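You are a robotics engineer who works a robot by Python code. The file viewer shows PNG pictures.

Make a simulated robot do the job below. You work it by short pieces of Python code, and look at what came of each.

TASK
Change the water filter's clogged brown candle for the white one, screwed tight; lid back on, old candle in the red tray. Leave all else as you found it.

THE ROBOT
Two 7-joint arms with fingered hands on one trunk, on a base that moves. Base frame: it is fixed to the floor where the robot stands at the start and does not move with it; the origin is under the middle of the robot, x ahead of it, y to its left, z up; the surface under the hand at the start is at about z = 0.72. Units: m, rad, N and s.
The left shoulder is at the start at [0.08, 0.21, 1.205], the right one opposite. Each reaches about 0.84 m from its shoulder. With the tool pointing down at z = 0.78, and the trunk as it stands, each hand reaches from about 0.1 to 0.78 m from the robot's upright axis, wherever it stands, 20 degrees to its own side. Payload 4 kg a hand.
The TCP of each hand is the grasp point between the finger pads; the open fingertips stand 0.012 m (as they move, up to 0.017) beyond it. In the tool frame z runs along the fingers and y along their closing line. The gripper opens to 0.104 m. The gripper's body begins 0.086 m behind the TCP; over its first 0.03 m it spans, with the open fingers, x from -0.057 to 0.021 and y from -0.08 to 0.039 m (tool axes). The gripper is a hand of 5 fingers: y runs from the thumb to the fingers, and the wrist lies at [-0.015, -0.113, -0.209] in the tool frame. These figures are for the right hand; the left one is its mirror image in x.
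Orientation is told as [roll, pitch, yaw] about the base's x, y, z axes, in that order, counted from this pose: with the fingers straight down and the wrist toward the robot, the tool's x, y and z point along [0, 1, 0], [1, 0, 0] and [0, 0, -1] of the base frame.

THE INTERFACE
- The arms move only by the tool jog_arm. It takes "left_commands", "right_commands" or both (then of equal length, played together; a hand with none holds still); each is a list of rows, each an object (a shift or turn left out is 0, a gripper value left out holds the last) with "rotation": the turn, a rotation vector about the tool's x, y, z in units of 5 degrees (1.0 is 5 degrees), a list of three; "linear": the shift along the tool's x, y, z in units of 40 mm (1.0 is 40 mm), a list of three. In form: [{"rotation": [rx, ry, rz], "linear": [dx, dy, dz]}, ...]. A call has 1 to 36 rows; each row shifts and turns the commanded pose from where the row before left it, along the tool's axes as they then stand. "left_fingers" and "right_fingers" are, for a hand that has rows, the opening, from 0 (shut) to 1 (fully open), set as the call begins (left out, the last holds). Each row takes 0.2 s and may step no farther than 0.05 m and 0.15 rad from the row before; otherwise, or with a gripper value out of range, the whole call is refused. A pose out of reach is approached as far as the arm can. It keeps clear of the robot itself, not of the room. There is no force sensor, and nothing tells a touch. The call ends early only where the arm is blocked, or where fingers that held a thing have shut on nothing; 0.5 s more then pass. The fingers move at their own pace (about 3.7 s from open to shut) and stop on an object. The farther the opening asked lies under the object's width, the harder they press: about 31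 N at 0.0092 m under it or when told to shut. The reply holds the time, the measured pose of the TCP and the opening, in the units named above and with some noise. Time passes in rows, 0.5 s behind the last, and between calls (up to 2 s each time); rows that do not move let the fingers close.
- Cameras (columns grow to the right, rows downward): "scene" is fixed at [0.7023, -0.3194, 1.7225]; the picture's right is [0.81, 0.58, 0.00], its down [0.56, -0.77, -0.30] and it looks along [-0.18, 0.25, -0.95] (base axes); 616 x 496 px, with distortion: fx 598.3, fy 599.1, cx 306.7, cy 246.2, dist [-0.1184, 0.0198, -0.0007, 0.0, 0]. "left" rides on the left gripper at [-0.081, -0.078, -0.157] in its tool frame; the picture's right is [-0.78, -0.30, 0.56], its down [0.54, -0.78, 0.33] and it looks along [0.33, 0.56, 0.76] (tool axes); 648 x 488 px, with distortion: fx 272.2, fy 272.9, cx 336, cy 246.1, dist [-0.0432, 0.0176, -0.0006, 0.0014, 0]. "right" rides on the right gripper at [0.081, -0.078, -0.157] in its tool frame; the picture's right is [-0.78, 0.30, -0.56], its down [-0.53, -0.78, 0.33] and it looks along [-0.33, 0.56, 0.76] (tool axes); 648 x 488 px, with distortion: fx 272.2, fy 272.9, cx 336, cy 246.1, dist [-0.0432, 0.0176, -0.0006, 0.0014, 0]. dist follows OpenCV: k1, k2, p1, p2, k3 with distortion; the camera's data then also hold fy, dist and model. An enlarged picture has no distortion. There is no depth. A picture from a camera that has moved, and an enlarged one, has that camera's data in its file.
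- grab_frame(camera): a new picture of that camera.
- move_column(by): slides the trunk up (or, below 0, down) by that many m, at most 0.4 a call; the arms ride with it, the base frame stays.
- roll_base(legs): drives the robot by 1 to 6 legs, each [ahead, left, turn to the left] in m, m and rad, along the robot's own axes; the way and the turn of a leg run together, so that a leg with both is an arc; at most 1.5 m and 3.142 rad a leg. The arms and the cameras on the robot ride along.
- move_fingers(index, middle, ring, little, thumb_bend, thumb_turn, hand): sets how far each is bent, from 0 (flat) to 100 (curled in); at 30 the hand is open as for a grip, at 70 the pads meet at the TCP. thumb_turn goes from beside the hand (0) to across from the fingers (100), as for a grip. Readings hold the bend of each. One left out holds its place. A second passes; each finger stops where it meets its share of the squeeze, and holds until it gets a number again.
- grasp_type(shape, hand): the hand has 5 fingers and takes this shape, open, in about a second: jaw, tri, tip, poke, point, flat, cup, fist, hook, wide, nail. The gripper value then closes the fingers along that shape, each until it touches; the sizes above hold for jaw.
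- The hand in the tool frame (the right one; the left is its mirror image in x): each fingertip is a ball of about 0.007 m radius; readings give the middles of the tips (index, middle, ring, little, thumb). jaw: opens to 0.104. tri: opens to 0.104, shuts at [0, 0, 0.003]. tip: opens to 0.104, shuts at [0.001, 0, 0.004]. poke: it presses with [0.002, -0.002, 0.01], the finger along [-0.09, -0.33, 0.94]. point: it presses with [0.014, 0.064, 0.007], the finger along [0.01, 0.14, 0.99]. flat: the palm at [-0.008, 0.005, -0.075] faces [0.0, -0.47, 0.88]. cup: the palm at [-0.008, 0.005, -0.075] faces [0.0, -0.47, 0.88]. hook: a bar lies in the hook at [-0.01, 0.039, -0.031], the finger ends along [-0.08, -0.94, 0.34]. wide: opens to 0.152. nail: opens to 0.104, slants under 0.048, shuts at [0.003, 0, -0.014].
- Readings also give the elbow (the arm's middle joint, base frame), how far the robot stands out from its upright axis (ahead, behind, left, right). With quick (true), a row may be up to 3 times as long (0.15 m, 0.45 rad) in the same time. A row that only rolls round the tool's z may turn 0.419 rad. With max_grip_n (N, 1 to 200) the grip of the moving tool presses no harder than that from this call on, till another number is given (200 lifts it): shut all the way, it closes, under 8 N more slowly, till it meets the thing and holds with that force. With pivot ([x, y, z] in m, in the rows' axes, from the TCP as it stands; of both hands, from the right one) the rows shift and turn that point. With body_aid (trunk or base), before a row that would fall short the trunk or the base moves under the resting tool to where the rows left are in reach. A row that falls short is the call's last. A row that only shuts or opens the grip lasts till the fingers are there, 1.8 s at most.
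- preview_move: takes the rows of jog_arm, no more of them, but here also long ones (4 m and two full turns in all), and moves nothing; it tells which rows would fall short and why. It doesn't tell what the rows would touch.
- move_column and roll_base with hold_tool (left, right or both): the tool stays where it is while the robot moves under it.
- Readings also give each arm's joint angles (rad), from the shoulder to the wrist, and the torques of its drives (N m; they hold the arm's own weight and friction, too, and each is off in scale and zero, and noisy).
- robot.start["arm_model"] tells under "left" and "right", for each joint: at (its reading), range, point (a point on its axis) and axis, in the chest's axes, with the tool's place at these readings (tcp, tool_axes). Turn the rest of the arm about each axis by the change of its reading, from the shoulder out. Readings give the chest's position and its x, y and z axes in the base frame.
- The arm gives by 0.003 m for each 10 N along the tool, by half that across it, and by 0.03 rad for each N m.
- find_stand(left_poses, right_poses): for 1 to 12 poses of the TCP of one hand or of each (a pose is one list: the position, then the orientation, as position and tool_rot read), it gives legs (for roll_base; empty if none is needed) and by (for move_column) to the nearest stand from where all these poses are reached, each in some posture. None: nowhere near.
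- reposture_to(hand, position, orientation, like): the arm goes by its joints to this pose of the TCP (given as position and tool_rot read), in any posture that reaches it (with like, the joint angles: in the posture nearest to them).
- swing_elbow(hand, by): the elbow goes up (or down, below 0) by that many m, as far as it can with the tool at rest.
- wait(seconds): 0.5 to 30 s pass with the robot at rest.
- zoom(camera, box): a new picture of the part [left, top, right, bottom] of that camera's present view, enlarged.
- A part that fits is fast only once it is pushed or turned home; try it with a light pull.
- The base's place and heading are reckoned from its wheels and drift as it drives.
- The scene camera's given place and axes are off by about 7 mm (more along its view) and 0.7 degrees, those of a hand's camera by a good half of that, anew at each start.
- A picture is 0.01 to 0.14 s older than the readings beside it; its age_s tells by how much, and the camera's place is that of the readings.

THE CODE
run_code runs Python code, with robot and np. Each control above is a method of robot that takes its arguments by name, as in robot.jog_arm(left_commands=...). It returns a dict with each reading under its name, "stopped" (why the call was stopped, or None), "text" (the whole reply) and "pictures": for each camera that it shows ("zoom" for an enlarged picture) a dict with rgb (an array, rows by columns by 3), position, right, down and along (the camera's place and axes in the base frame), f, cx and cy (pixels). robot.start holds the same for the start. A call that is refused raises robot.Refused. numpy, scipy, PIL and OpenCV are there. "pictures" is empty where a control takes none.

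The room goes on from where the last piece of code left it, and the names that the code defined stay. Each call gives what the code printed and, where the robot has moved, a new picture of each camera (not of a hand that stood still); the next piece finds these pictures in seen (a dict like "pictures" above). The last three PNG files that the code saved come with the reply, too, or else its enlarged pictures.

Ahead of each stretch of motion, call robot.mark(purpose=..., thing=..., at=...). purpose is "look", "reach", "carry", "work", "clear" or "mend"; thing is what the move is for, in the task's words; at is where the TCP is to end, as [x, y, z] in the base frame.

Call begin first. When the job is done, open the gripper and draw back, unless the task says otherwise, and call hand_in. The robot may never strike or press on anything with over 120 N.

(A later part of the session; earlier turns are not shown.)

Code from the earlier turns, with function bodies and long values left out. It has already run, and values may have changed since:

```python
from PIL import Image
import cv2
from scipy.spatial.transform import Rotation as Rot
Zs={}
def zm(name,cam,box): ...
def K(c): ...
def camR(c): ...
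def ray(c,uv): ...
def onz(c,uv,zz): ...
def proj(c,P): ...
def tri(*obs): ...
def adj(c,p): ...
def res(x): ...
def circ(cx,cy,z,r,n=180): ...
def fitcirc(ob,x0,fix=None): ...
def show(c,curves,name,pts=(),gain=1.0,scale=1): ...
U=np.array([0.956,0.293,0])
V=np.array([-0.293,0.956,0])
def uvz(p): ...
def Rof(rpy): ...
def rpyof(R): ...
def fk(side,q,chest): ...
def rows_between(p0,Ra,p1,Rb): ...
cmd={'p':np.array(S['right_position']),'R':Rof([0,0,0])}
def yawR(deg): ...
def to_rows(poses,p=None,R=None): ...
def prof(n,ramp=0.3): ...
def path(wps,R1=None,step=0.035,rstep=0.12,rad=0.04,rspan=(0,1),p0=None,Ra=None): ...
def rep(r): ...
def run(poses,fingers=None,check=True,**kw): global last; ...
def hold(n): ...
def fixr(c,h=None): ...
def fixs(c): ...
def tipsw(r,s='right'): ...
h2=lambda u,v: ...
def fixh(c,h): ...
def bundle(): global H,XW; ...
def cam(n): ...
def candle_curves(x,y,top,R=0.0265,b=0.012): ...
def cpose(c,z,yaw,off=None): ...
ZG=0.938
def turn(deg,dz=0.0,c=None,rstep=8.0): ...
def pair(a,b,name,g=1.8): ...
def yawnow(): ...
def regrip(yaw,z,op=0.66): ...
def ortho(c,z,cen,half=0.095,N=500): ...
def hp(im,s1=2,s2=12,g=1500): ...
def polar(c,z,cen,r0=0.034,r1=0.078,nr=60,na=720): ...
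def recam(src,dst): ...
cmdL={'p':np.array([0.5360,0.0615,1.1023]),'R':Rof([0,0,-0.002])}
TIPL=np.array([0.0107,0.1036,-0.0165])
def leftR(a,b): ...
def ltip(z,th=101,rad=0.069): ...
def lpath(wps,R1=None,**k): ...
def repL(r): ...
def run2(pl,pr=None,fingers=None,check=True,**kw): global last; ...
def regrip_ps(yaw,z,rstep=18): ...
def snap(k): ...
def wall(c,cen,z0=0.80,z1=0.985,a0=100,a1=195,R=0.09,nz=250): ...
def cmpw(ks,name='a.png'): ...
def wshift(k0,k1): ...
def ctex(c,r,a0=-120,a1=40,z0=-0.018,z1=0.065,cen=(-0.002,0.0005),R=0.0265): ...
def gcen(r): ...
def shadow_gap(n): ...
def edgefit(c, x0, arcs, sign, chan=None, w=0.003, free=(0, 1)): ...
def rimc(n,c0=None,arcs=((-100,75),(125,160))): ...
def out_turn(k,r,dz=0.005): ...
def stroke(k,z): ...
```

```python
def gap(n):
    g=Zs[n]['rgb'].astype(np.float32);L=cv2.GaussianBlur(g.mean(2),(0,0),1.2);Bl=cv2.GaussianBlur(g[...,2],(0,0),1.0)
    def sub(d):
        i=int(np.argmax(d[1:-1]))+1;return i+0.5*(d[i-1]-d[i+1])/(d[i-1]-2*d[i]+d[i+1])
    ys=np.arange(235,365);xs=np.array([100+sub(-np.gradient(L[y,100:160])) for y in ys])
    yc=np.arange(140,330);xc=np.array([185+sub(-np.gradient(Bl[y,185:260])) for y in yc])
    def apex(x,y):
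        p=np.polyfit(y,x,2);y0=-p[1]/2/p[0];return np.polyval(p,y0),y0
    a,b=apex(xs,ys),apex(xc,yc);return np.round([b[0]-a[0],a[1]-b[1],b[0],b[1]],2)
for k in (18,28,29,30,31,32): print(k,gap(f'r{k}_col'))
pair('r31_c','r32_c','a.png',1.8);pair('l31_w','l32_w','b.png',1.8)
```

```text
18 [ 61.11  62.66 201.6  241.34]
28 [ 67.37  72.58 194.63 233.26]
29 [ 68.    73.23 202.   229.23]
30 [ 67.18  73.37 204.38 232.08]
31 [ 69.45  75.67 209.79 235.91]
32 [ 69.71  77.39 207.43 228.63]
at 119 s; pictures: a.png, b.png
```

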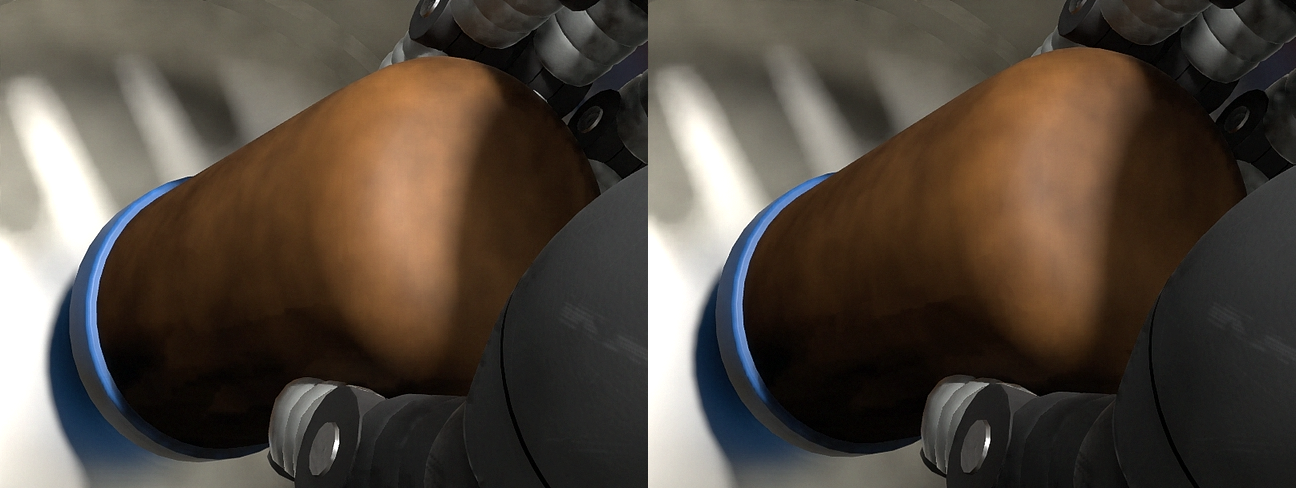

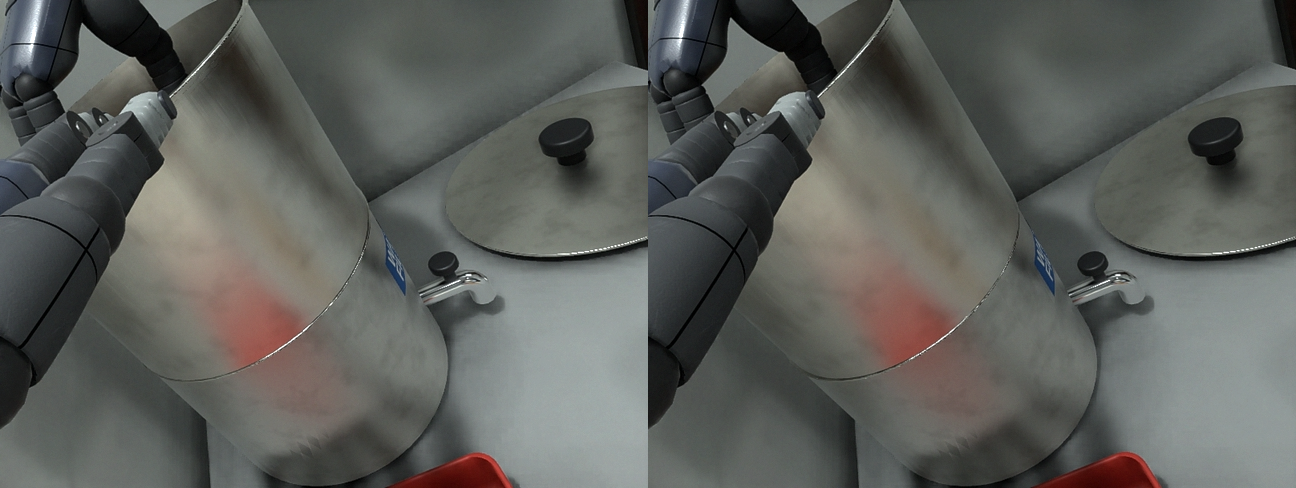

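```python
FC=np.array([0.6938,-0.2642])
r=stroke(33,ZG+0.003);print(gap('r33_col'))
```

```text
t 121.3 stopped None pos [ 0.695  -0.2657  0.9433] rot [  0.2   0.1 -54.9] open 0.0693
  err mm [-0.  -2.4  2.3] deg [ 0.19 -0.07  0.11] elbow [0.3465, -0.3131, 1.1147] chest [0.0036, -0.0008, 1.2057]
  q [0.307, 1.29, -1.131, 0.801, 0.433, -1.525, 1.347] tau [0.14, 17.58, 2.49, 2.56, -0.74, 0.23, -0.17]
  bend [43.0, 44.0, 43.0, 43.0, 44.0, 99.0] tips [[0.0063, 0.0423, 0.0041], [-0.0109, 0.0409, 0.0046], [-0.0271, 0.0421, 0.0003], [-0.0434, 0.0448, -0.014], [-0.0005, -0.0432, 0.003]]
t 123.2 stopped None pos [ 0.6936 -0.2636  0.9422] rot [  0.1   0.2 -55.2] open 0.0392
  err mm [-1.4 -0.3  1.2] deg [ 0.21  0.   -0.18] elbow [0.3465, -0.3131, 1.1147] chest [0.0031, -0.0005, 1.2058]
  q [0.305, 1.288, -1.129, 0.801, 0.433, -1.531, 1.351] tau [0.25, 18.39, 2.8, 2.06, -1.02, 0.48, -0.04]
  bend [53.0, 55.0, 59.0, 59.0, 55.0, 100.0] tips [[0.0061, 0.0296, 0.0037], [-0.011, 0.0279, 0.0043], [-0.0277, 0.0216, 0.0003], [-0.043, 0.0243, -0.0116], [0.0006, -0.0313, 0.0029]]
axis [ 0.6933459  -0.26385195]
t 125.7 stopped None pos [ 0.6929 -0.2634  0.9442] rot [-0.1  0.1 53.1] open 0.0379
  err mm [ 0.6 -1.  -3.8] deg [-0.08 -0.01  0.06] elbow [0.335, -0.3498, 1.1262] chest [0.0049, -0.0023, 1.2057]
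  q [0.447, 1.34, -0.897, 0.457, 1.428, -1.302, -1.082] tau [2.09, 23.03, 3.66, 5.14, 1.1, 0.58, -0.07]
  bend [52.0, 54.0, 60.0, 59.0, 55.0, 100.0] tips [[0.006, 0.0284, 0.0052], [-0.0121, 0.0266, 0.0044], [-0.0277, 0.0216, 0.0003], [-0.0431, 0.0233, -0.0112], [0.0023, -0.0313, 0.0027]]
L err mm [0.7 1.5 5.7] deg [-0.86 -0.89 -0.31] elbow [0.3079, 0.0782, 1.0556] q [-0.454, 1.107, 0.73, 0.564, 0.445, -1.243, -1.365] tau [0.98, 11.9, -1.54, 3.01, -0.62, 0.07, 0.21] bend [0.0, 0.0, 1.0, 0.0, 32.0, 0.0]
  tips r,ang,z [(0.0727, 116.6, 0.9923), (0.0607, 97.1, 0.9896), (0.0771, 82.7, 0.9888), (0.1097, 76.8, 0.9912), (0.1236, 126.3, 0.9967)]
upper, lower shift deg [(-0.4, 0.91), (-1.0, 0.95)] (array([ 0.69202153, -0.26228409]), np.float64(0.00017))
[ 70.72  79.3  187.99 235.06]
at 126 s; pictures: scene, a.png
```

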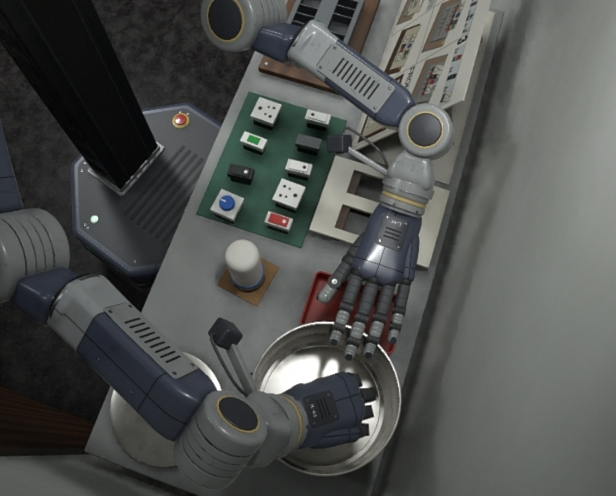

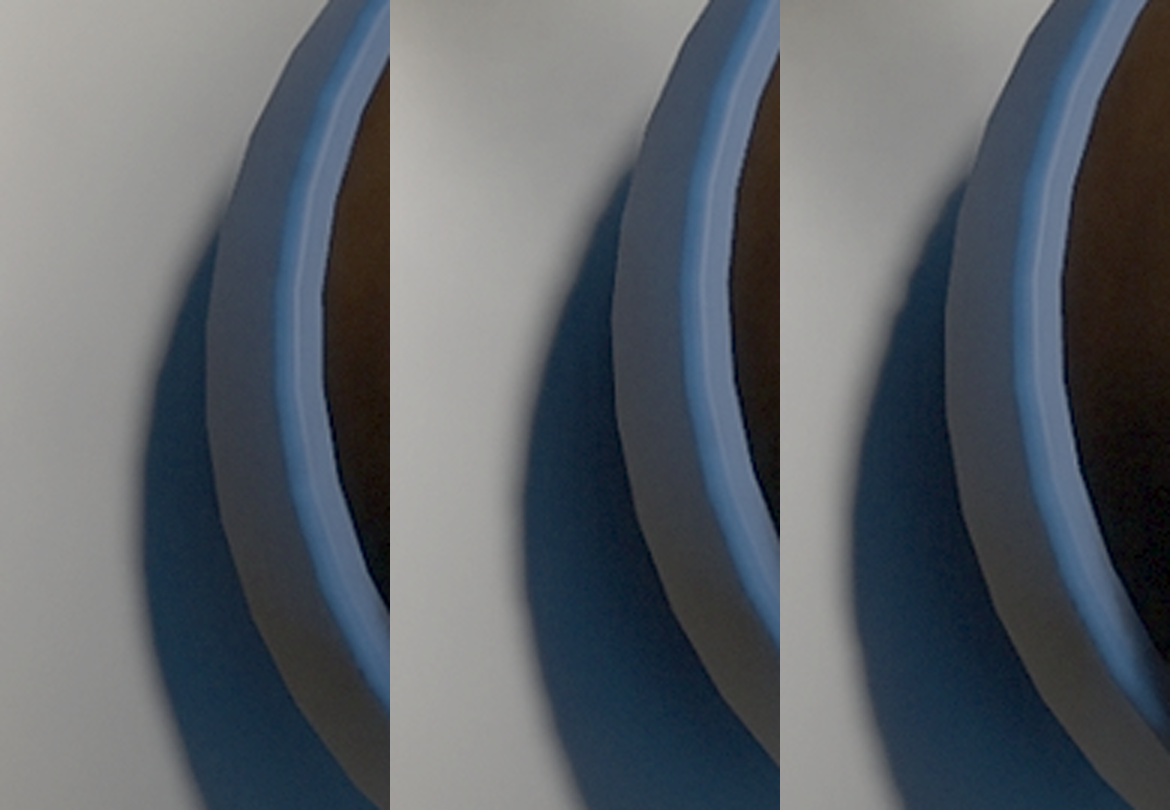

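```python
def out_turn(k,r,dz=0.005,deg=116):
    c=gcen(r)+[0.0006,-0.0003];print('axis',c)
    ps=turn(deg,dz=0.002,c=c,rstep=14);ps[-1]=(ps[-1][0]+[0,0,dz],ps[-1][1])
    r=run(ps);repL(r)
    snap(k);zm(f'r{k}_c','right',[245,235,385,350]);zm(f'r{k}_col','right',[240,270,320,350])
    print('upper, lower shift deg',wshift(29,k),rimc(f's{k}_in'),gap(f'r{k}_col'))
    pair(f'r{k-1}_col',f'r{k}_col','a.png',1.8);return r
FC=np.array([0.6932,-0.2636])
r=stroke(34,ZG+0.004)
```

```text
t 128.7 stopped None pos [ 0.6922 -0.2628  0.9417] rot [ -0.1   0.2 -55. ] open 0.0689
  err mm [-2.2 -0.1 -0.3] deg [ 0.08  0.19 -0.  ] elbow [0.3494, -0.3133, 1.122] chest [0.0035, -0.0006, 1.2056]
  q [0.309, 1.307, -1.18, 0.798, 0.478, -1.52, 1.368] tau [0.0, 17.04, 2.62, 2.34, -0.8, 0.24, -0.14]
  bend [43.0, 44.0, 44.0, 44.0, 43.0, 99.0] tips [[0.0055, 0.0417, 0.0043], [-0.0106, 0.0407, 0.0039], [-0.0274, 0.0409, -0.0004], [-0.043, 0.0434, -0.0127], [0.0013, -0.043, 0.0034]]
t 130.4 stopped None pos [ 0.6934 -0.2622  0.9421] rot [ -0.1   0.2 -55. ] open 0.0419
  err mm [-1.   0.5  0.1] deg [ 0.08  0.19 -0.  ] elbow [0.3494, -0.3133, 1.122] chest [0.0035, -0.0006, 1.2056]
  q [0.309, 1.307, -1.18, 0.799, 0.478, -1.52, 1.368] tau [0.38, 18.59, 2.76, 1.93, -1.16, 0.35, -0.1]
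  bend [53.0, 53.0, 58.0, 47.0, 55.0, 100.0] tips [[0.0056, 0.0292, 0.0033], [-0.0109, 0.0294, 0.0036], [-0.0277, 0.0229, -0.0004], [-0.0417, 0.0394, -0.0125], [-0.0017, -0.0312, 0.0025]]
axis [ 0.69313231 -0.26381817]
t 132.9 stopped None pos [ 0.6932 -0.263   0.9435] rot [ 0.1  0.1 60.7] open 0.0403
  err mm [ 1.6  0.1 -5.5] deg [-0.02  0.08 -0.32] elbow [0.3468, -0.3322, 1.1437] chest [0.005, -0.0008, 1.2048]
  q [0.374, 1.407, -0.895, 0.257, 1.496, -1.368, -1.3] tau [2.53, 23.56, 2.47, 4.64, 1.09, 0.32, -0.1]
  bend [52.0, 53.0, 59.0, 47.0, 55.0, 100.0] tips [[0.0073, 0.0301, 0.0038], [-0.01, 0.0302, 0.0039], [-0.0266, 0.0221, -0.0002], [-0.0417, 0.0394, -0.0125], [0.0007, -0.0297, 0.003]]
L err mm [1.5 1.9 5.9] deg [-0.66 -0.93 -0.26] elbow [0.31, 0.0822, 1.056] q [-0.454, 1.105, 0.73, 0.562, 0.445, -1.241, -1.367] tau [0.81, 11.88, -1.47, 3.23, -0.61, 0.08, 0.23] bend [0.0, 0.0, 0.0, 0.0, 32.0, 0.0]
  tips r,ang,z [(0.0717, 115.8, 0.9922), (0.0602, 95.8, 0.9895), (0.0771, 80.3, 0.9899), (0.1097, 76.1, 0.9913), (0.1224, 125.9, 0.9968)]
upper, lower shift deg [(-0.8, 0.95), (-1.4, 0.88)] (array([ 0.6937444 , -0.26196783]), np.float64(0.0002)) [ 79.02  79.87 206.35 237.92]
at 133 s; pictures: scene, right, a.png
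```

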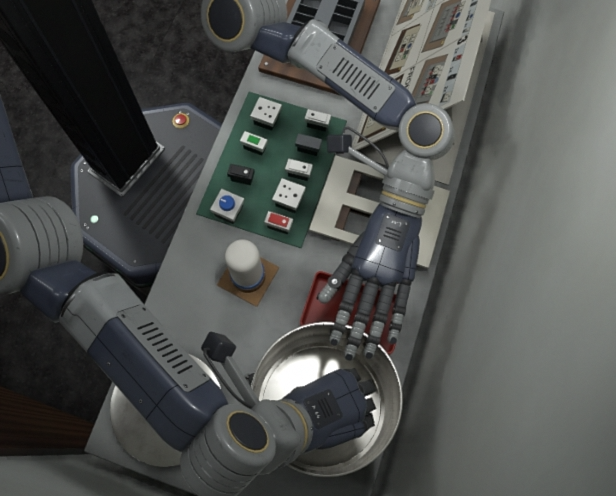

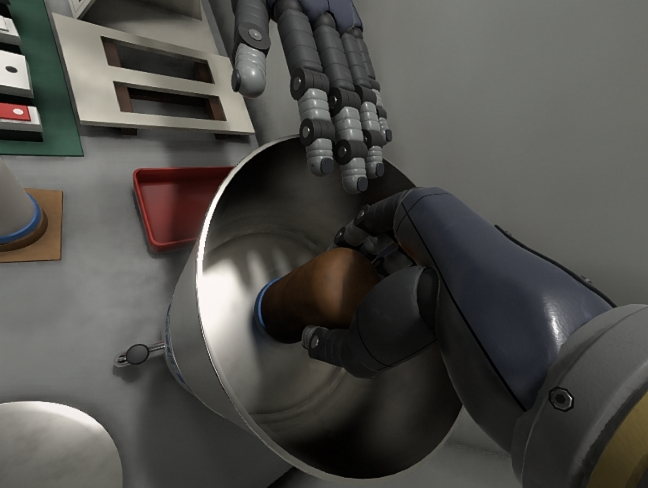

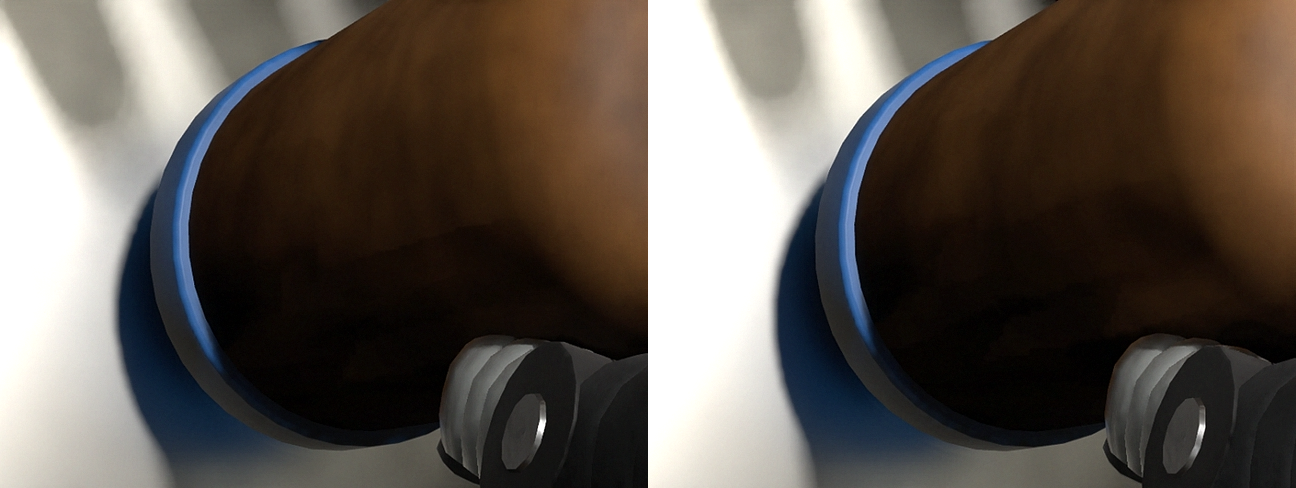

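```python
FC=np.array([0.6935,-0.2632]);z=ZG+0.004
r=run([(np.r_[cmd['p'][:2],z],cmd['R'])]+[(np.r_[p[:2],z],R) for p,R in regrip_ps(-55,z)[1:]],fingers=0.66)
zm('r35o_c','right',[245,235,385,350]);zm('r35o_in','right',[160,190,420,450]);zm('s35o_in','scene',[230,310,430,496])
c_=rimc('s35o_in')[0];print(c_)
pair('r11_c','r35o_c','a.png',2.2)
show(cam('r35o_in'),candle_curves(*c_,0.972)+[circ(*c_,0.989,0.091,600)],'b.png',gain=1.8,scale=2)
```

```text
t 135.2 stopped None pos [ 0.6928 -0.264   0.9406] rot [  0.1   0.1 -55.3] open 0.0709
  err mm [-1.9 -1.7 -1.4] deg [ 0.11 -0.06 -0.29] elbow [0.3475, -0.3185, 1.1239] chest [0.0036, -0.0007, 1.206]
  q [0.311, 1.309, -1.187, 0.799, 0.482, -1.52, 1.377] tau [-0.25, 18.01, 3.0, 2.16, -0.7, 0.19, -0.15]
  bend [43.0, 43.0, 43.0, 44.0, 43.0, 99.0] tips [[0.006, 0.0419, 0.0047], [-0.0105, 0.0411, 0.0048], [-0.0272, 0.0419, 0.0011], [-0.0432, 0.0443, -0.0129], [-0.0009, -0.0434, 0.0029]]
[ 0.69408809 -0.26261346]
at 135 s; pictures: scene, right, a.png, b.png
```

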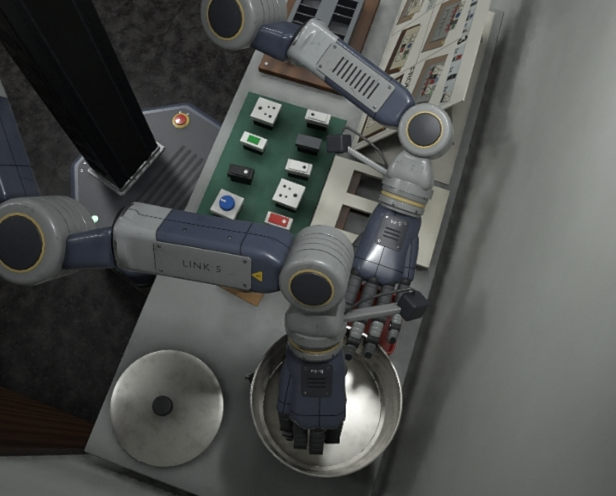

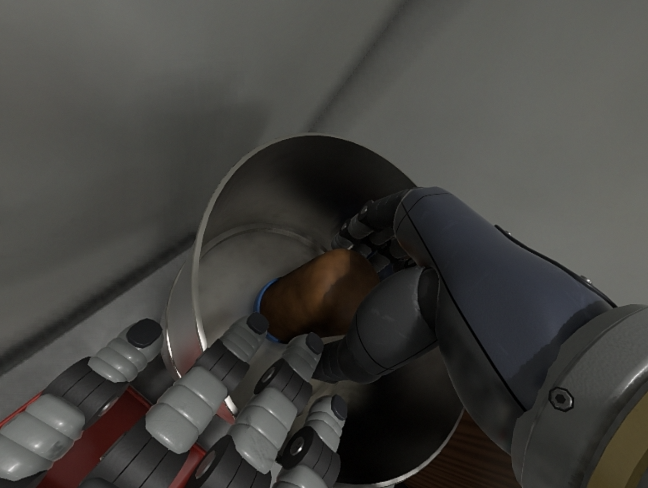

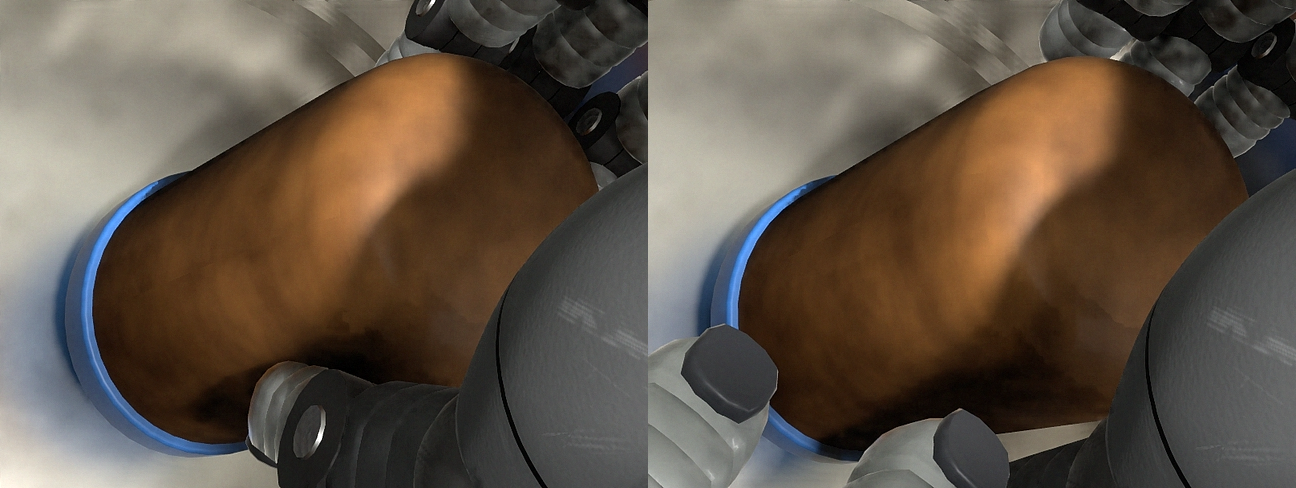

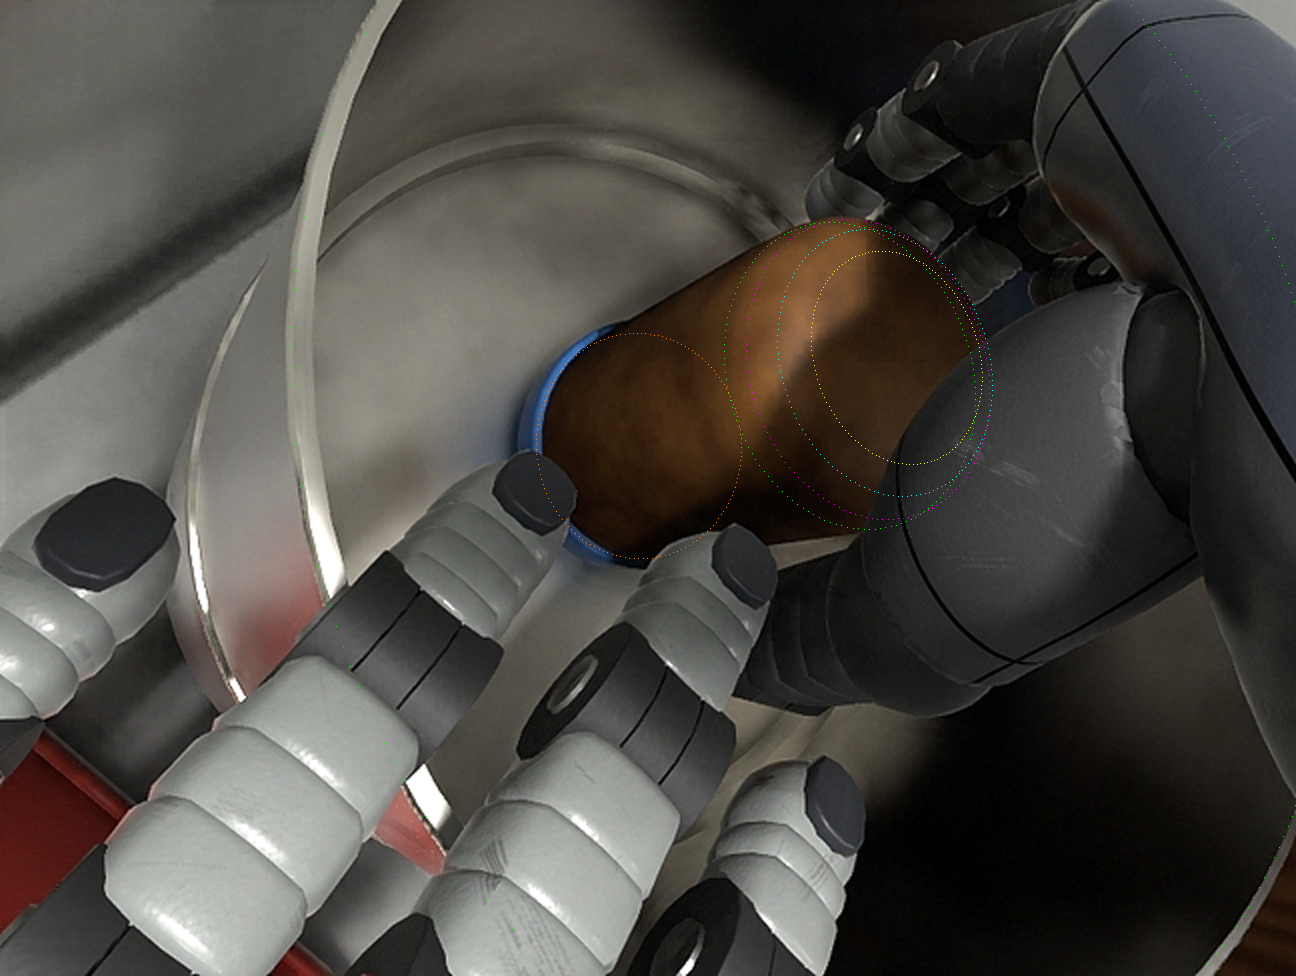

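```python
FC=np.array([0.6940,-0.2628]);cmd['p']=cmd['p']+[-0.0005,-0.0004,0]
total=1085
r=run(hold(1),fingers=0.0,check=False)
r=out_turn(35,r);total+=116
k=35
while k<37 and r['right_joint torques'][1]>22.6 and not r['stopped'] and np.linalg.norm(rimc(f's{k}_in')[0]-FC)<0.004:
    k+=1;r=stroke(k,ZG+0.004+0.0004*(k-35));total+=116
print('total',total,k)
```

```text
t 137.9 stopped None pos [ 0.6929 -0.2635  0.9402] rot [ -0.1   0.2 -55.1] open 0.0395
  err mm [-1.3 -0.8 -1.8] deg [ 0.11  0.15 -0.06] elbow [0.351, -0.3159, 1.1168] chest [0.0035, -0.0003, 1.206]
  q [0.309, 1.309, -1.187, 0.794, 0.485, -1.518, 1.37] tau [0.81, 18.88, 2.9, 1.91, -1.36, 0.62, -0.06]
  bend [53.0, 54.0, 59.0, 59.0, 55.0, 100.0] tips [[0.006, 0.0288, 0.0039], [-0.0115, 0.0282, 0.0038], [-0.0265, 0.0214, 0.001], [-0.0425, 0.0233, -0.0114], [-0.0003, -0.0309, 0.0033]]
axis [ 0.69278892 -0.26361338]
t 140.5 stopped None pos [ 0.693  -0.2644  0.9473] rot [ 0.4 -0.1 60.7] open 0.0392
  err mm [ 1.6 -1.7 -1.7] deg [ 0.3   0.29 -0.27] elbow [0.3519, -0.3314, 1.1496] chest [0.0043, -0.0017, 1.2046]
  q [0.36, 1.426, -0.908, 0.22, 1.518, -1.372, -1.314] tau [0.08, 20.67, 2.17, 4.11, 1.22, 0.15, -0.11]
  bend [53.0, 54.0, 59.0, 59.0, 55.0, 100.0] tips [[0.006, 0.0288, 0.0039], [-0.0115, 0.0282, 0.0038], [-0.0265, 0.0214, 0.001], [-0.0425, 0.0233, -0.0114], [0.0007, -0.0308, 0.0029]]
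L err mm [0.7 1.4 5.7] deg [-0.59 -0.96 -0.18] elbow [0.3054, 0.0837, 1.054] q [-0.452, 1.107, 0.73, 0.559, 0.443, -1.241, -1.363] tau [1.13, 12.49, -1.52, 2.95, -0.45, 0.05, 0.15] bend [0.0, 0.0, 1.0, 0.0, 32.0, 0.0]
  tips r,ang,z [(0.0712, 117.4, 0.9919), (0.059, 97.4, 0.9893), (0.0756, 81.5, 0.9889), (0.1081, 76.7, 0.9911), (0.1222, 126.9, 0.9965)]
upper, lower shift deg [(-1.0, 0.9), (-1.8, 0.88)] (array([ 0.69400031, -0.26179962]), np.float64(0.00015)) [ 89.59  94.64 201.   234.8 ]
total 1201 35
at 140 s; pictures: scene, right, a.png
```

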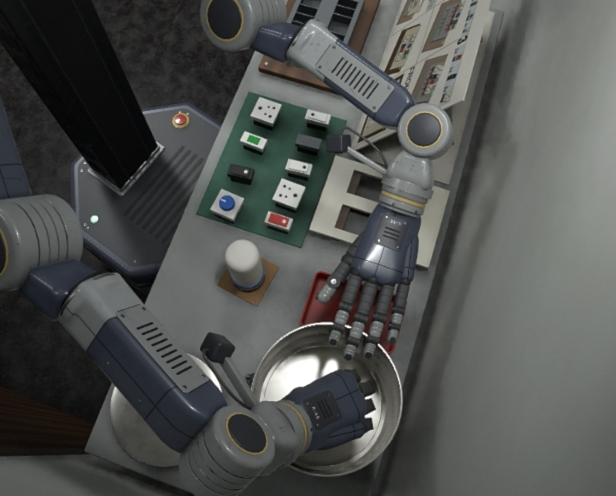

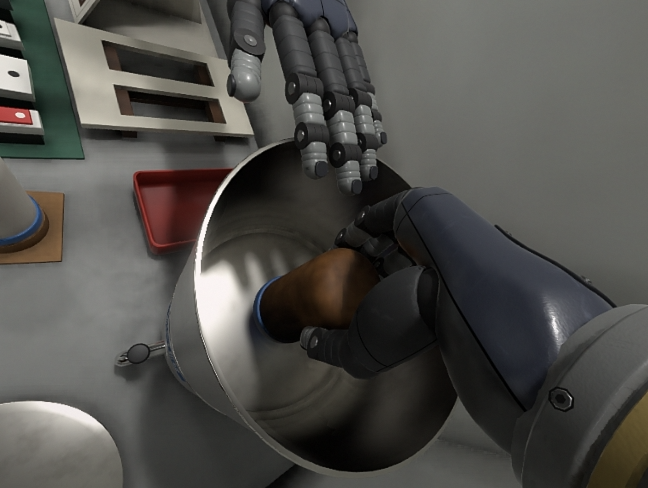

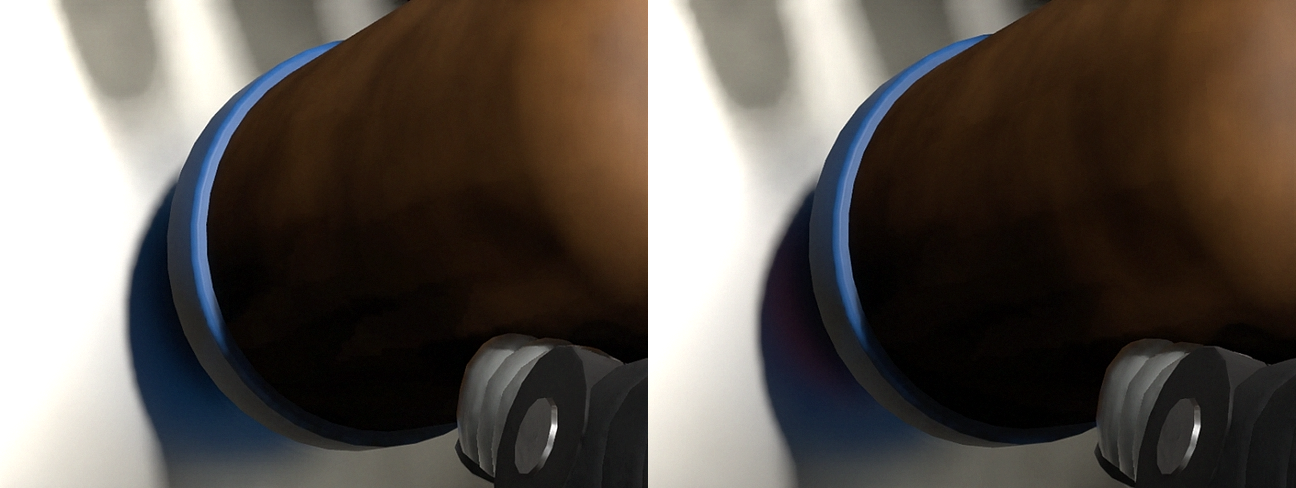

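```python
r_free=r
p0=cmd['p'].copy()
ps=path([p0+[0,0,0.022]],step=0.008)
pt,Rt=cpose(FC,1.115,-15)
ps2=path([pt],Rt,step=0.02,rstep=0.135,p0=ps[-1][0],Ra=ps[-1][1])
tipnow=cmdL['p']+cmdL['R']@TIPL
LPARK=tipnow+0.31*V-0.03*U+[0,0,0.10]
pl=[(cmdL['p'].copy(),cmdL['R'].copy())]*len(ps)+lpath([tipnow+[0,0,0.035],tipnow+0.15*V-0.01*U+[0,0,0.09],LPARK],step=0.04,rad=[0.015,0.06])
print(len(ps),len(ps2),len(pl),LPARK)
robot.mark(purpose='carry',thing='the old brown candle, to the red tray',at=[0.62,-0.10,0.755])
r=run2(pl,ps+ps2);r36=r
Zs['l36_full']=robot.grab_frame(camera='left')['pictures']['left']
u,v=proj(cam('l36_full'),[*FC,1.06])[0];print(u,v)
zm('l36_c','left',[int(u-55),int(v-50),int(u+55),int(v+50)]);zm('r36_in','right',[160,230,400,410])
show(cam('l36_c'),[],'a.png',gain=2.5);show(cam('r36_in'),[],'b.png',gain=1.8)
```

```text
4 13 16 [0.56687134 0.08275645 1.079     ]
t 144.5 stopped None pos [ 0.694  -0.2616  1.1153] rot [  0.1   0.1 -15.1] open 0.0391
  err mm [-0.4 -0.2  0.3] deg [ 0.09  0.1  -0.13] elbow [0.3302, -0.3758, 1.2167] chest [0.005, 0.0003, 1.2049]
  q [0.529, 1.635, -1.173, 0.967, 0.997, -1.415, 0.639] tau [0.29, 18.09, 4.73, 1.01, -0.61, 1.05, -0.19]
  bend [53.0, 54.0, 59.0, 59.0, 55.0, 100.0] tips [[0.006, 0.0288, 0.0039], [-0.0115, 0.0282, 0.0038], [-0.0265, 0.0214, 0.001], [-0.0425, 0.0233, -0.0114], [0.0007, -0.0308, 0.0029]]
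L err mm [-1.   1.9  1.3] deg [-0.05 -0.07  0.18] elbow [0.2802, 0.2317, 0.9835] q [0.145, 0.799, 0.304, 1.395, 1.004, -2.016, -1.042] tau [-0.41, 13.87, -0.53, 3.8, 0.94, 0.4, -0.03] bend [0.0, 0.0, 0.0, 0.0, 32.0, 0.0]
  tips r,ang,z [(0.3825, 113.5, 1.0866), (0.369, 110.2, 1.0835), (0.3786, 106.7, 1.0829), (0.4045, 103.6, 1.0853), (0.4308, 116.6, 1.0921)]
304.97477850547057 134.39257178900738
at 145 s; pictures: scene, right, left, a.png, b.png
```

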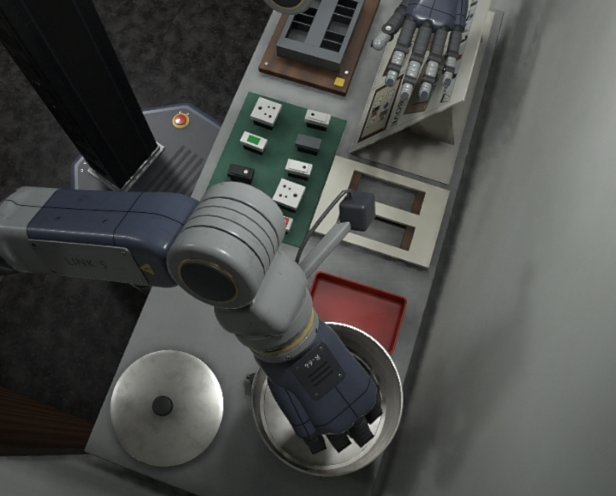

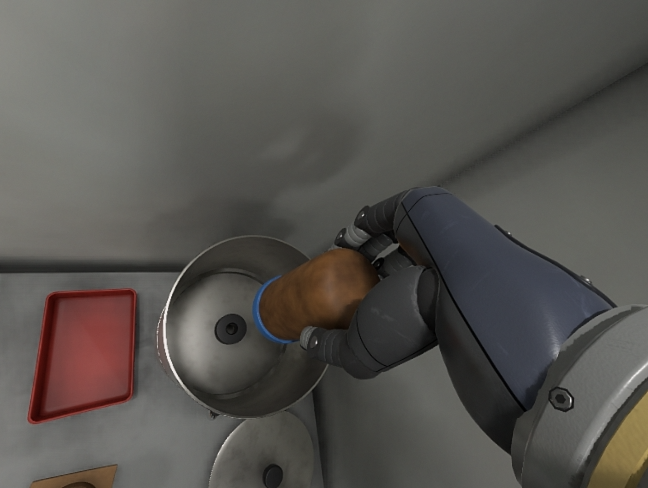

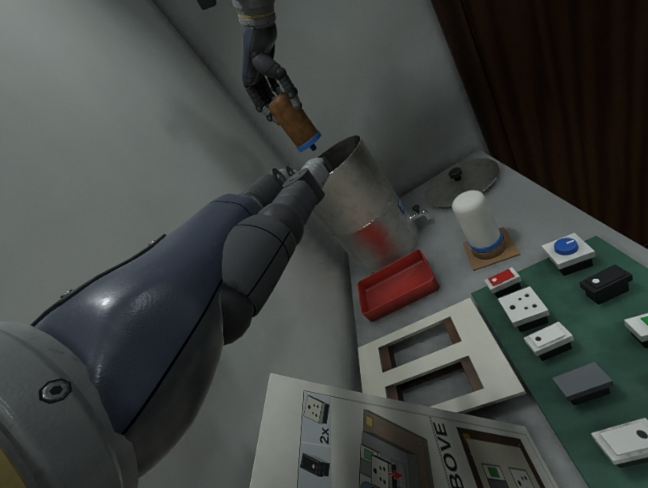

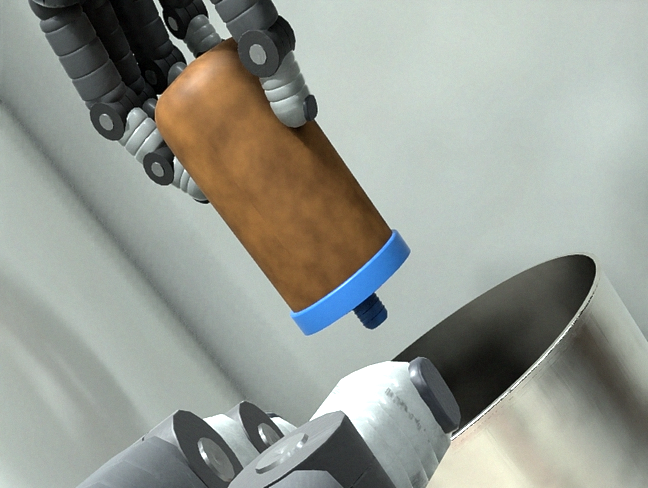

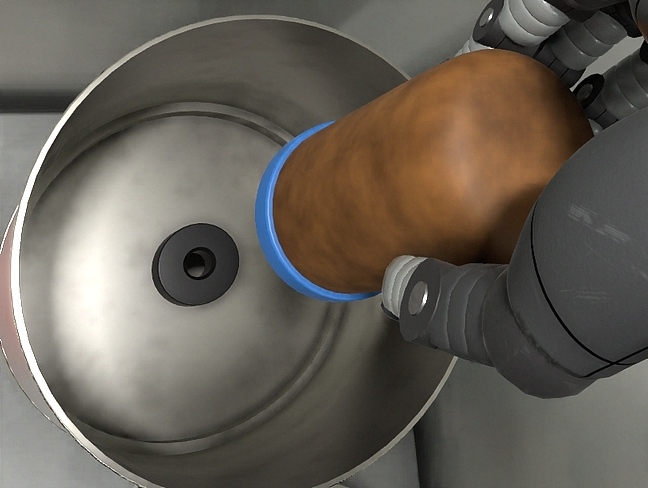

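```python
Zs['r36_full']=seen['right']
zm('r36_c','right',[245,235,385,350]);zm('r36_col','right',[240,270,320,350]);zm('r36_sock','right',[195,298,270,358]);zm('s36_in','scene',[230,310,430,496])
print('rim',rimc('s36_in'))
def cmodel(top,ax,n=240):
    ax=np.array(ax,float);ax/=np.linalg.norm(ax);e1=np.cross(ax,[0.3,1,0.1]);e1/=np.linalg.norm(e1);e2=np.cross(ax,e1);t=np.linspace(0,2*np.pi,n)[:,None]
    prof_=[(0.012-0.012*np.sin(a),0.0145+0.012*np.cos(a)) for a in np.radians([80,45,0])]+[(0.1,0.0265),(0.1,0.029),(0.111,0.029),(0.127,0.006)]
    return [top+ax*d+R*(np.cos(t)*e1+np.sin(t)*e2) for d,R in prof_]
Rm=Rof(r36['right_tool_rot']);pm=np.array(r36['right_position'])
M=cmodel(pm+Rm@[-0.002,-0.0005,-0.031],Rm[:,2])
show(cam('l36_c'),M,'a.png',gain=2.5,scale=2);show(cam('r36_c'),M,'b.png',gain=1.8)
c_=rimc('s36_in')[0]
show(cam('r36_sock'),[circ(*c_,0.857,0.024),circ(*c_,0.857,0.008)],'c.png',gain=2.2)
for n,pts in [('s_tray',[(131,66),(547,194),(480,456),(52,326)]),('r36_full',[(47,291),(139,288),(134,402),(25,425)])]:
    print(n,[uvz(onz(cam(n),p,0.748))[:2] for p in pts])
print(uvz(np.r_[c_,0]),uvz(np.array([0.4641,-0.1502,0.848])))
```

```text
rim (array([ 0.6941924 , -0.26104169]), np.float64(0.00011))
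s_tray [array([ 0.509, -0.238]), array([ 0.671, -0.236]), array([ 0.673, -0.337]), array([ 0.513, -0.341])]
r36_full [array([ 0.671, -0.237]), array([ 0.671, -0.341]), array([ 0.506, -0.341]), array([ 0.51 , -0.237])]
[ 0.587 -0.453  0.   ] [ 0.4   -0.28   0.848]
at 145 s; pictures: a.png, b.png, c.png
```

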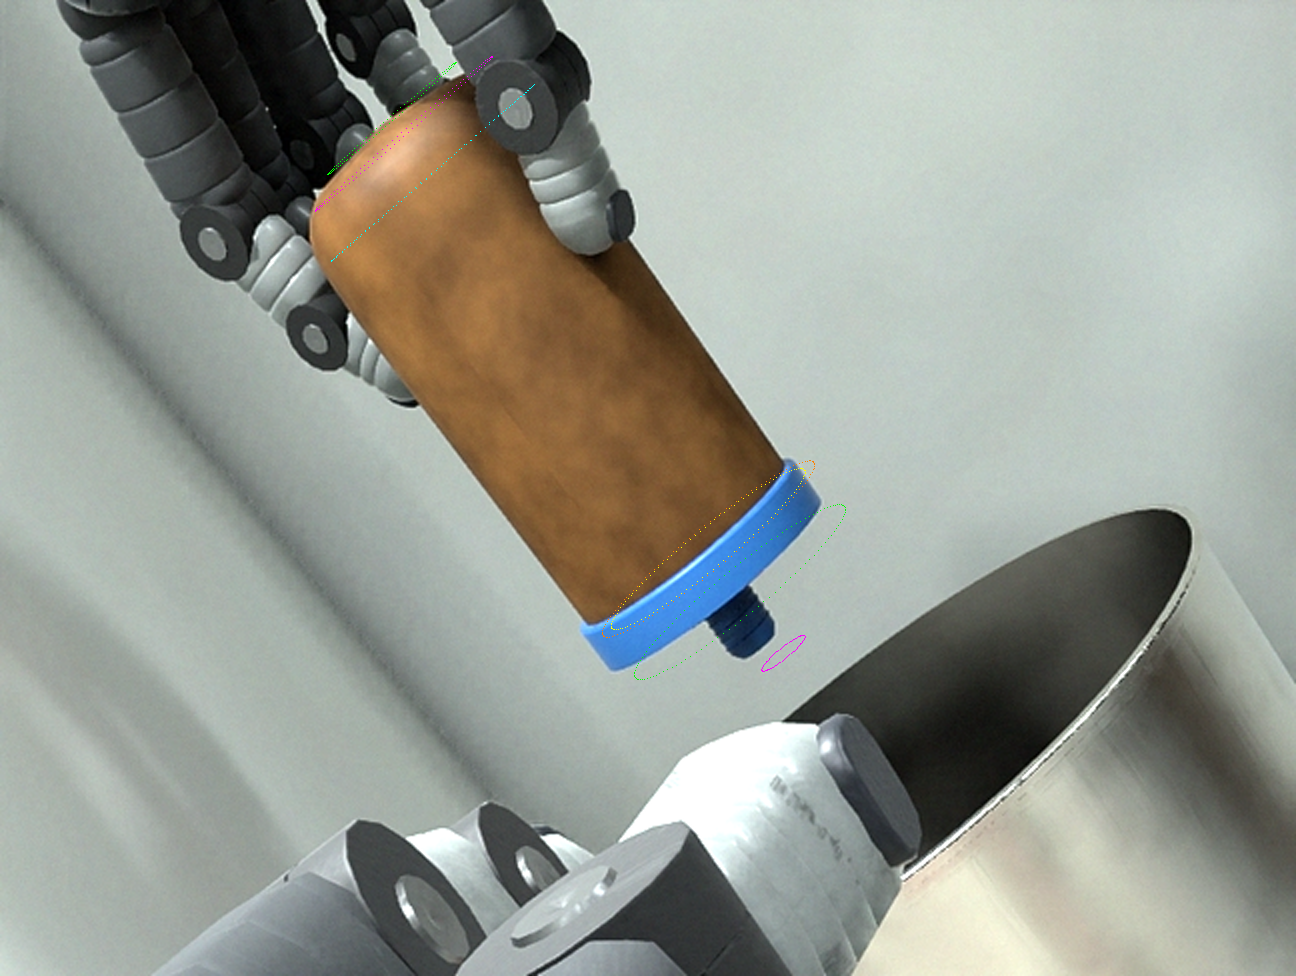

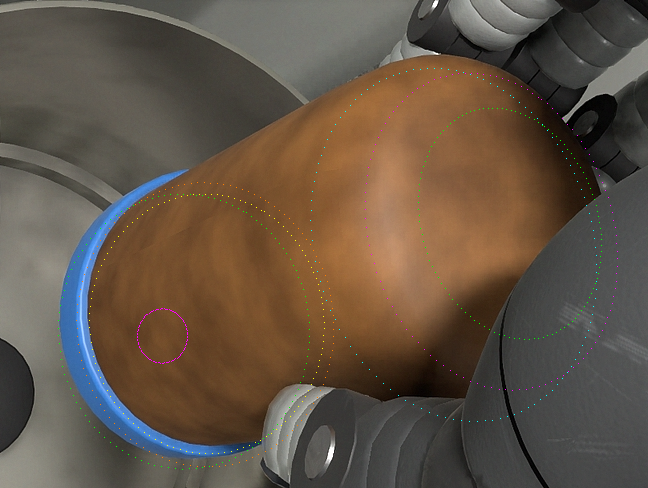

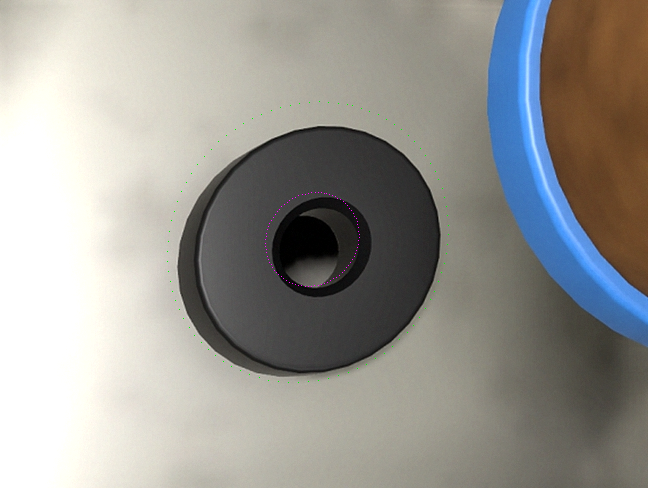

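```python
FC=rimc('s36_in')[0]
U=U/np.linalg.norm(U);V=np.array([-U[1],U[0],0]);Z=np.array([0,0,1.])
GT=np.array([-0.001,0.0,0.0035]);rho=np.radians(8)
Qr=Rot.from_rotvec(-U*rho).as_matrix();assert (Qr@Z)@V>0
def laypose(gam,dl,dz=0.0,Eu=0.641,Ev=-0.288):
    g=np.radians(gam);d=0.029*(np.cos(g)*U+np.sin(g)*Z)-0.0755*(np.sin(g)*U-np.cos(g)*Z)
    G=Eu*U+Ev*V+0.753*Z+Qr@(d-0.029*Z)+dz*Z
    R=Qr@Rot.from_rotvec(-V*np.radians(dl)).as_matrix()@yawR(np.degrees(np.arctan2(U[1],U[0]))-90)
    return G-R@GT,R
pa,Ra=laypose(45,45,0.012);print(Ra[:,2]@U,pa)
pc=path([np.r_[(pa+0.016*V)[:2],1.112],pa+0.012*V+0.1*Z,pa],Ra,step=0.03,rstep=0.13,rad=[0.07,0.04],rspan=(0.05,0.8))
pv=[laypose(g,45-(g-45)*35/46) for g in np.linspace(45,91,10)]
print(len(pc),robot.preview_move(right_commands=to_rows(pc+pv))['text'])
HP={'wrist':([-0.015,-0.113,-0.209],0.068),'cuff':([-0.015,-0.066,-0.147],0.042),'heel':([-0.04,-0.035,-0.115],0.022),'edge':([-0.045,0.015,-0.07],0.015),'lit':([-0.047,0.04,-0.04],0.01),'midk':([-0.011,0.056,-0.04],0.01),'cam':([0.088,-0.09,-0.175],0.035),'collar':([0,0,0.075],0.03)}
def clear(ps,rl=None,white=True):
    tl=tipsw(last if rl is None else rl,'left');out={}
    for k,(q,rad) in HP.items():
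        P=np.array([p+R@q for p,R in ps])
        def cyl(c,R_,top): 
            dr=np.hypot(*(P[:,:2]-c).T)-R_;dz=P[:,2]-top;return (np.where((dr>0)&(dz>0),np.hypot(dr,dz),np.maximum(dr,dz))-rad).min()
        out[k]=np.round([cyl(FC,0.091,0.989),cyl([0.4641,-0.1502],0.0265,0.848),(np.linalg.norm(P[:,None]-tl,axis=2)-rad-0.008).min(),(0.712-P@U-rad).min()],3)
    return out
for k,v in clear(pc+pv).items(): print(k,v)
```

```text
0.7071067811865475 [ 0.6621671  -0.09128044  0.81260678]
21 every row is in reach
right fingertips at the last pose, as now bent (base frame): [[0.64, -0.135, 0.757], [0.623, -0.14, 0.754], [0.606, -0.138, 0.753], [0.589, -0.144, 0.763], [0.617, -0.08, 0.748]]
wrist [0.155 0.065 0.048 0.13 ]
cuff [0.125 0.058 0.09  0.145]
heel [0.117 0.054 0.145 0.152]
edge [0.065 0.066 0.193 0.119]
lit [0.037 0.084 0.222 0.104]
midk [0.019 0.122 0.222 0.071]
cam [0.157 0.166 0.029 0.055]
collar [0.02  0.123 0.171 0.023]
at 145 s; pictures: scene
```

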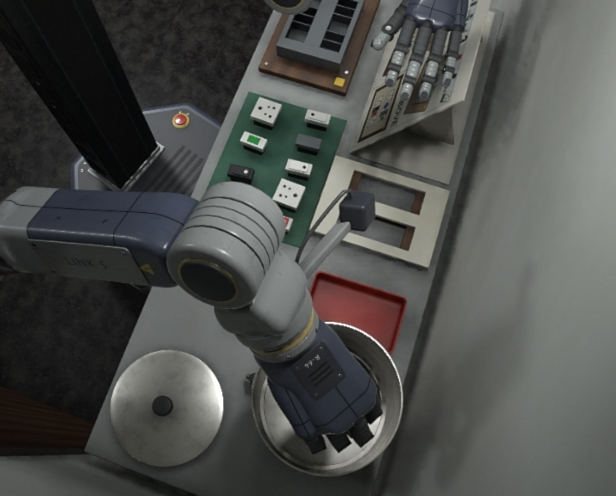

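```python
r=run(pc);r37=r
Zs['l37_full']=robot.grab_frame(camera='left')['pictures']['left']
zm('l37_t','left',[335,195,475,330])
Rm=Rof(r['right_tool_rot']);pm=np.array(r['right_position'])
show(cam('l37_t'),cmodel(pm+Rm@[-0.001,0.001,-0.031],Rm[:,2]),'a.png',gain=2.2)
```

```text
t 149.7 stopped None pos [ 0.6624 -0.092   0.8124] rot [ 44.6  -7.8 -72.9] open 0.0385
  err mm [ 0.2 -0.7 -0.2] deg [0.02 0.45 0.02] elbow [0.3187, -0.2607, 1.0302] chest [0.0049, 0.0008, 1.2047]
  q [0.11, 0.942, -1.583, 0.969, -0.07, -1.375, 2.782] tau [0.07, 15.49, 3.02, 2.59, -1.76, -0.53, -0.06]
  bend [53.0, 54.0, 59.0, 59.0, 55.0, 100.0] tips [[0.0055, 0.0286, 0.0039], [-0.0115, 0.0282, 0.0038], [-0.0265, 0.0214, 0.001], [-0.0425, 0.0233, -0.0114], [-0.0003, -0.031, 0.0031]]
at 150 s; pictures: scene, right, a.png
```

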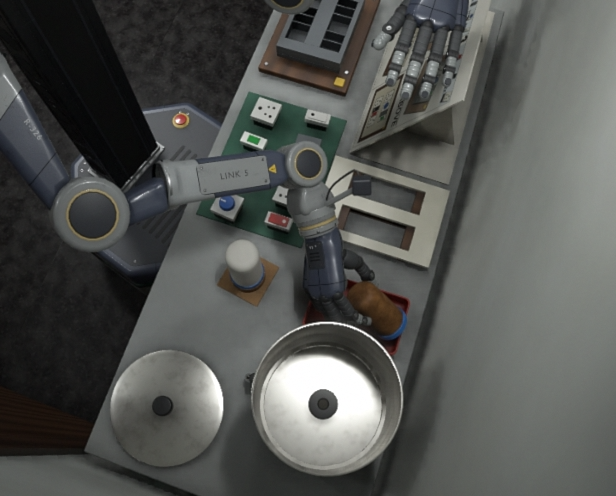

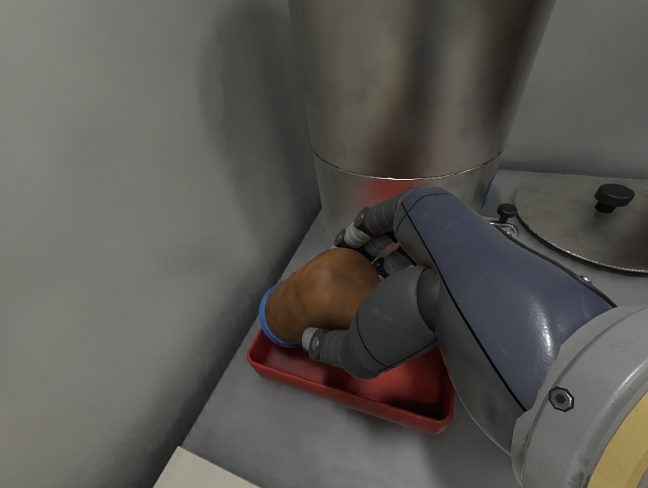

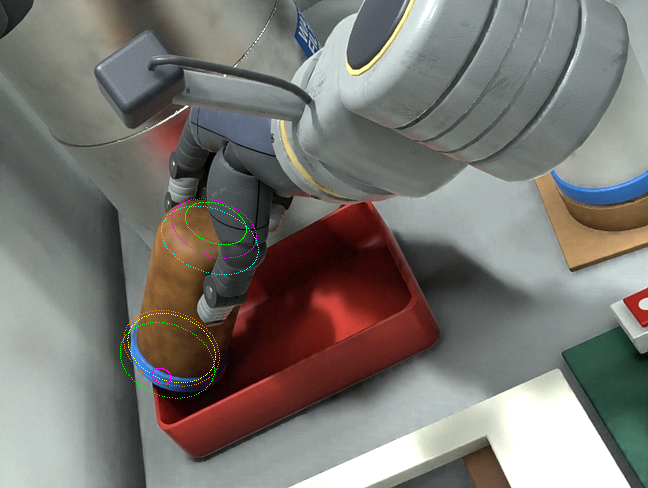

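```python
zm('s37_tray','scene',[290,255,420,365]);zm('s37_sock','scene',[295,380,351,428]);zm('s37_in','scene',[230,310,430,496])
pair('s_tray','s37_tray','a.png',1.8)
show(cam('s37_tray'),cmodel(pm+Rm@[-0.001,0.001,-0.031],Rm[:,2]),'b.png',gain=2.2)
c_=rimc('s37_in',arcs=((-180,180),))[0];print(c_)
show(cam('s37_sock'),[circ(*c_,0.858,0.021),circ(*c_,0.858,0.0085)],'c.png',gain=2.5)
```

```text
[ 0.69389462 -0.26097829]
at 150 s; pictures: a.png, b.png, c.png
```

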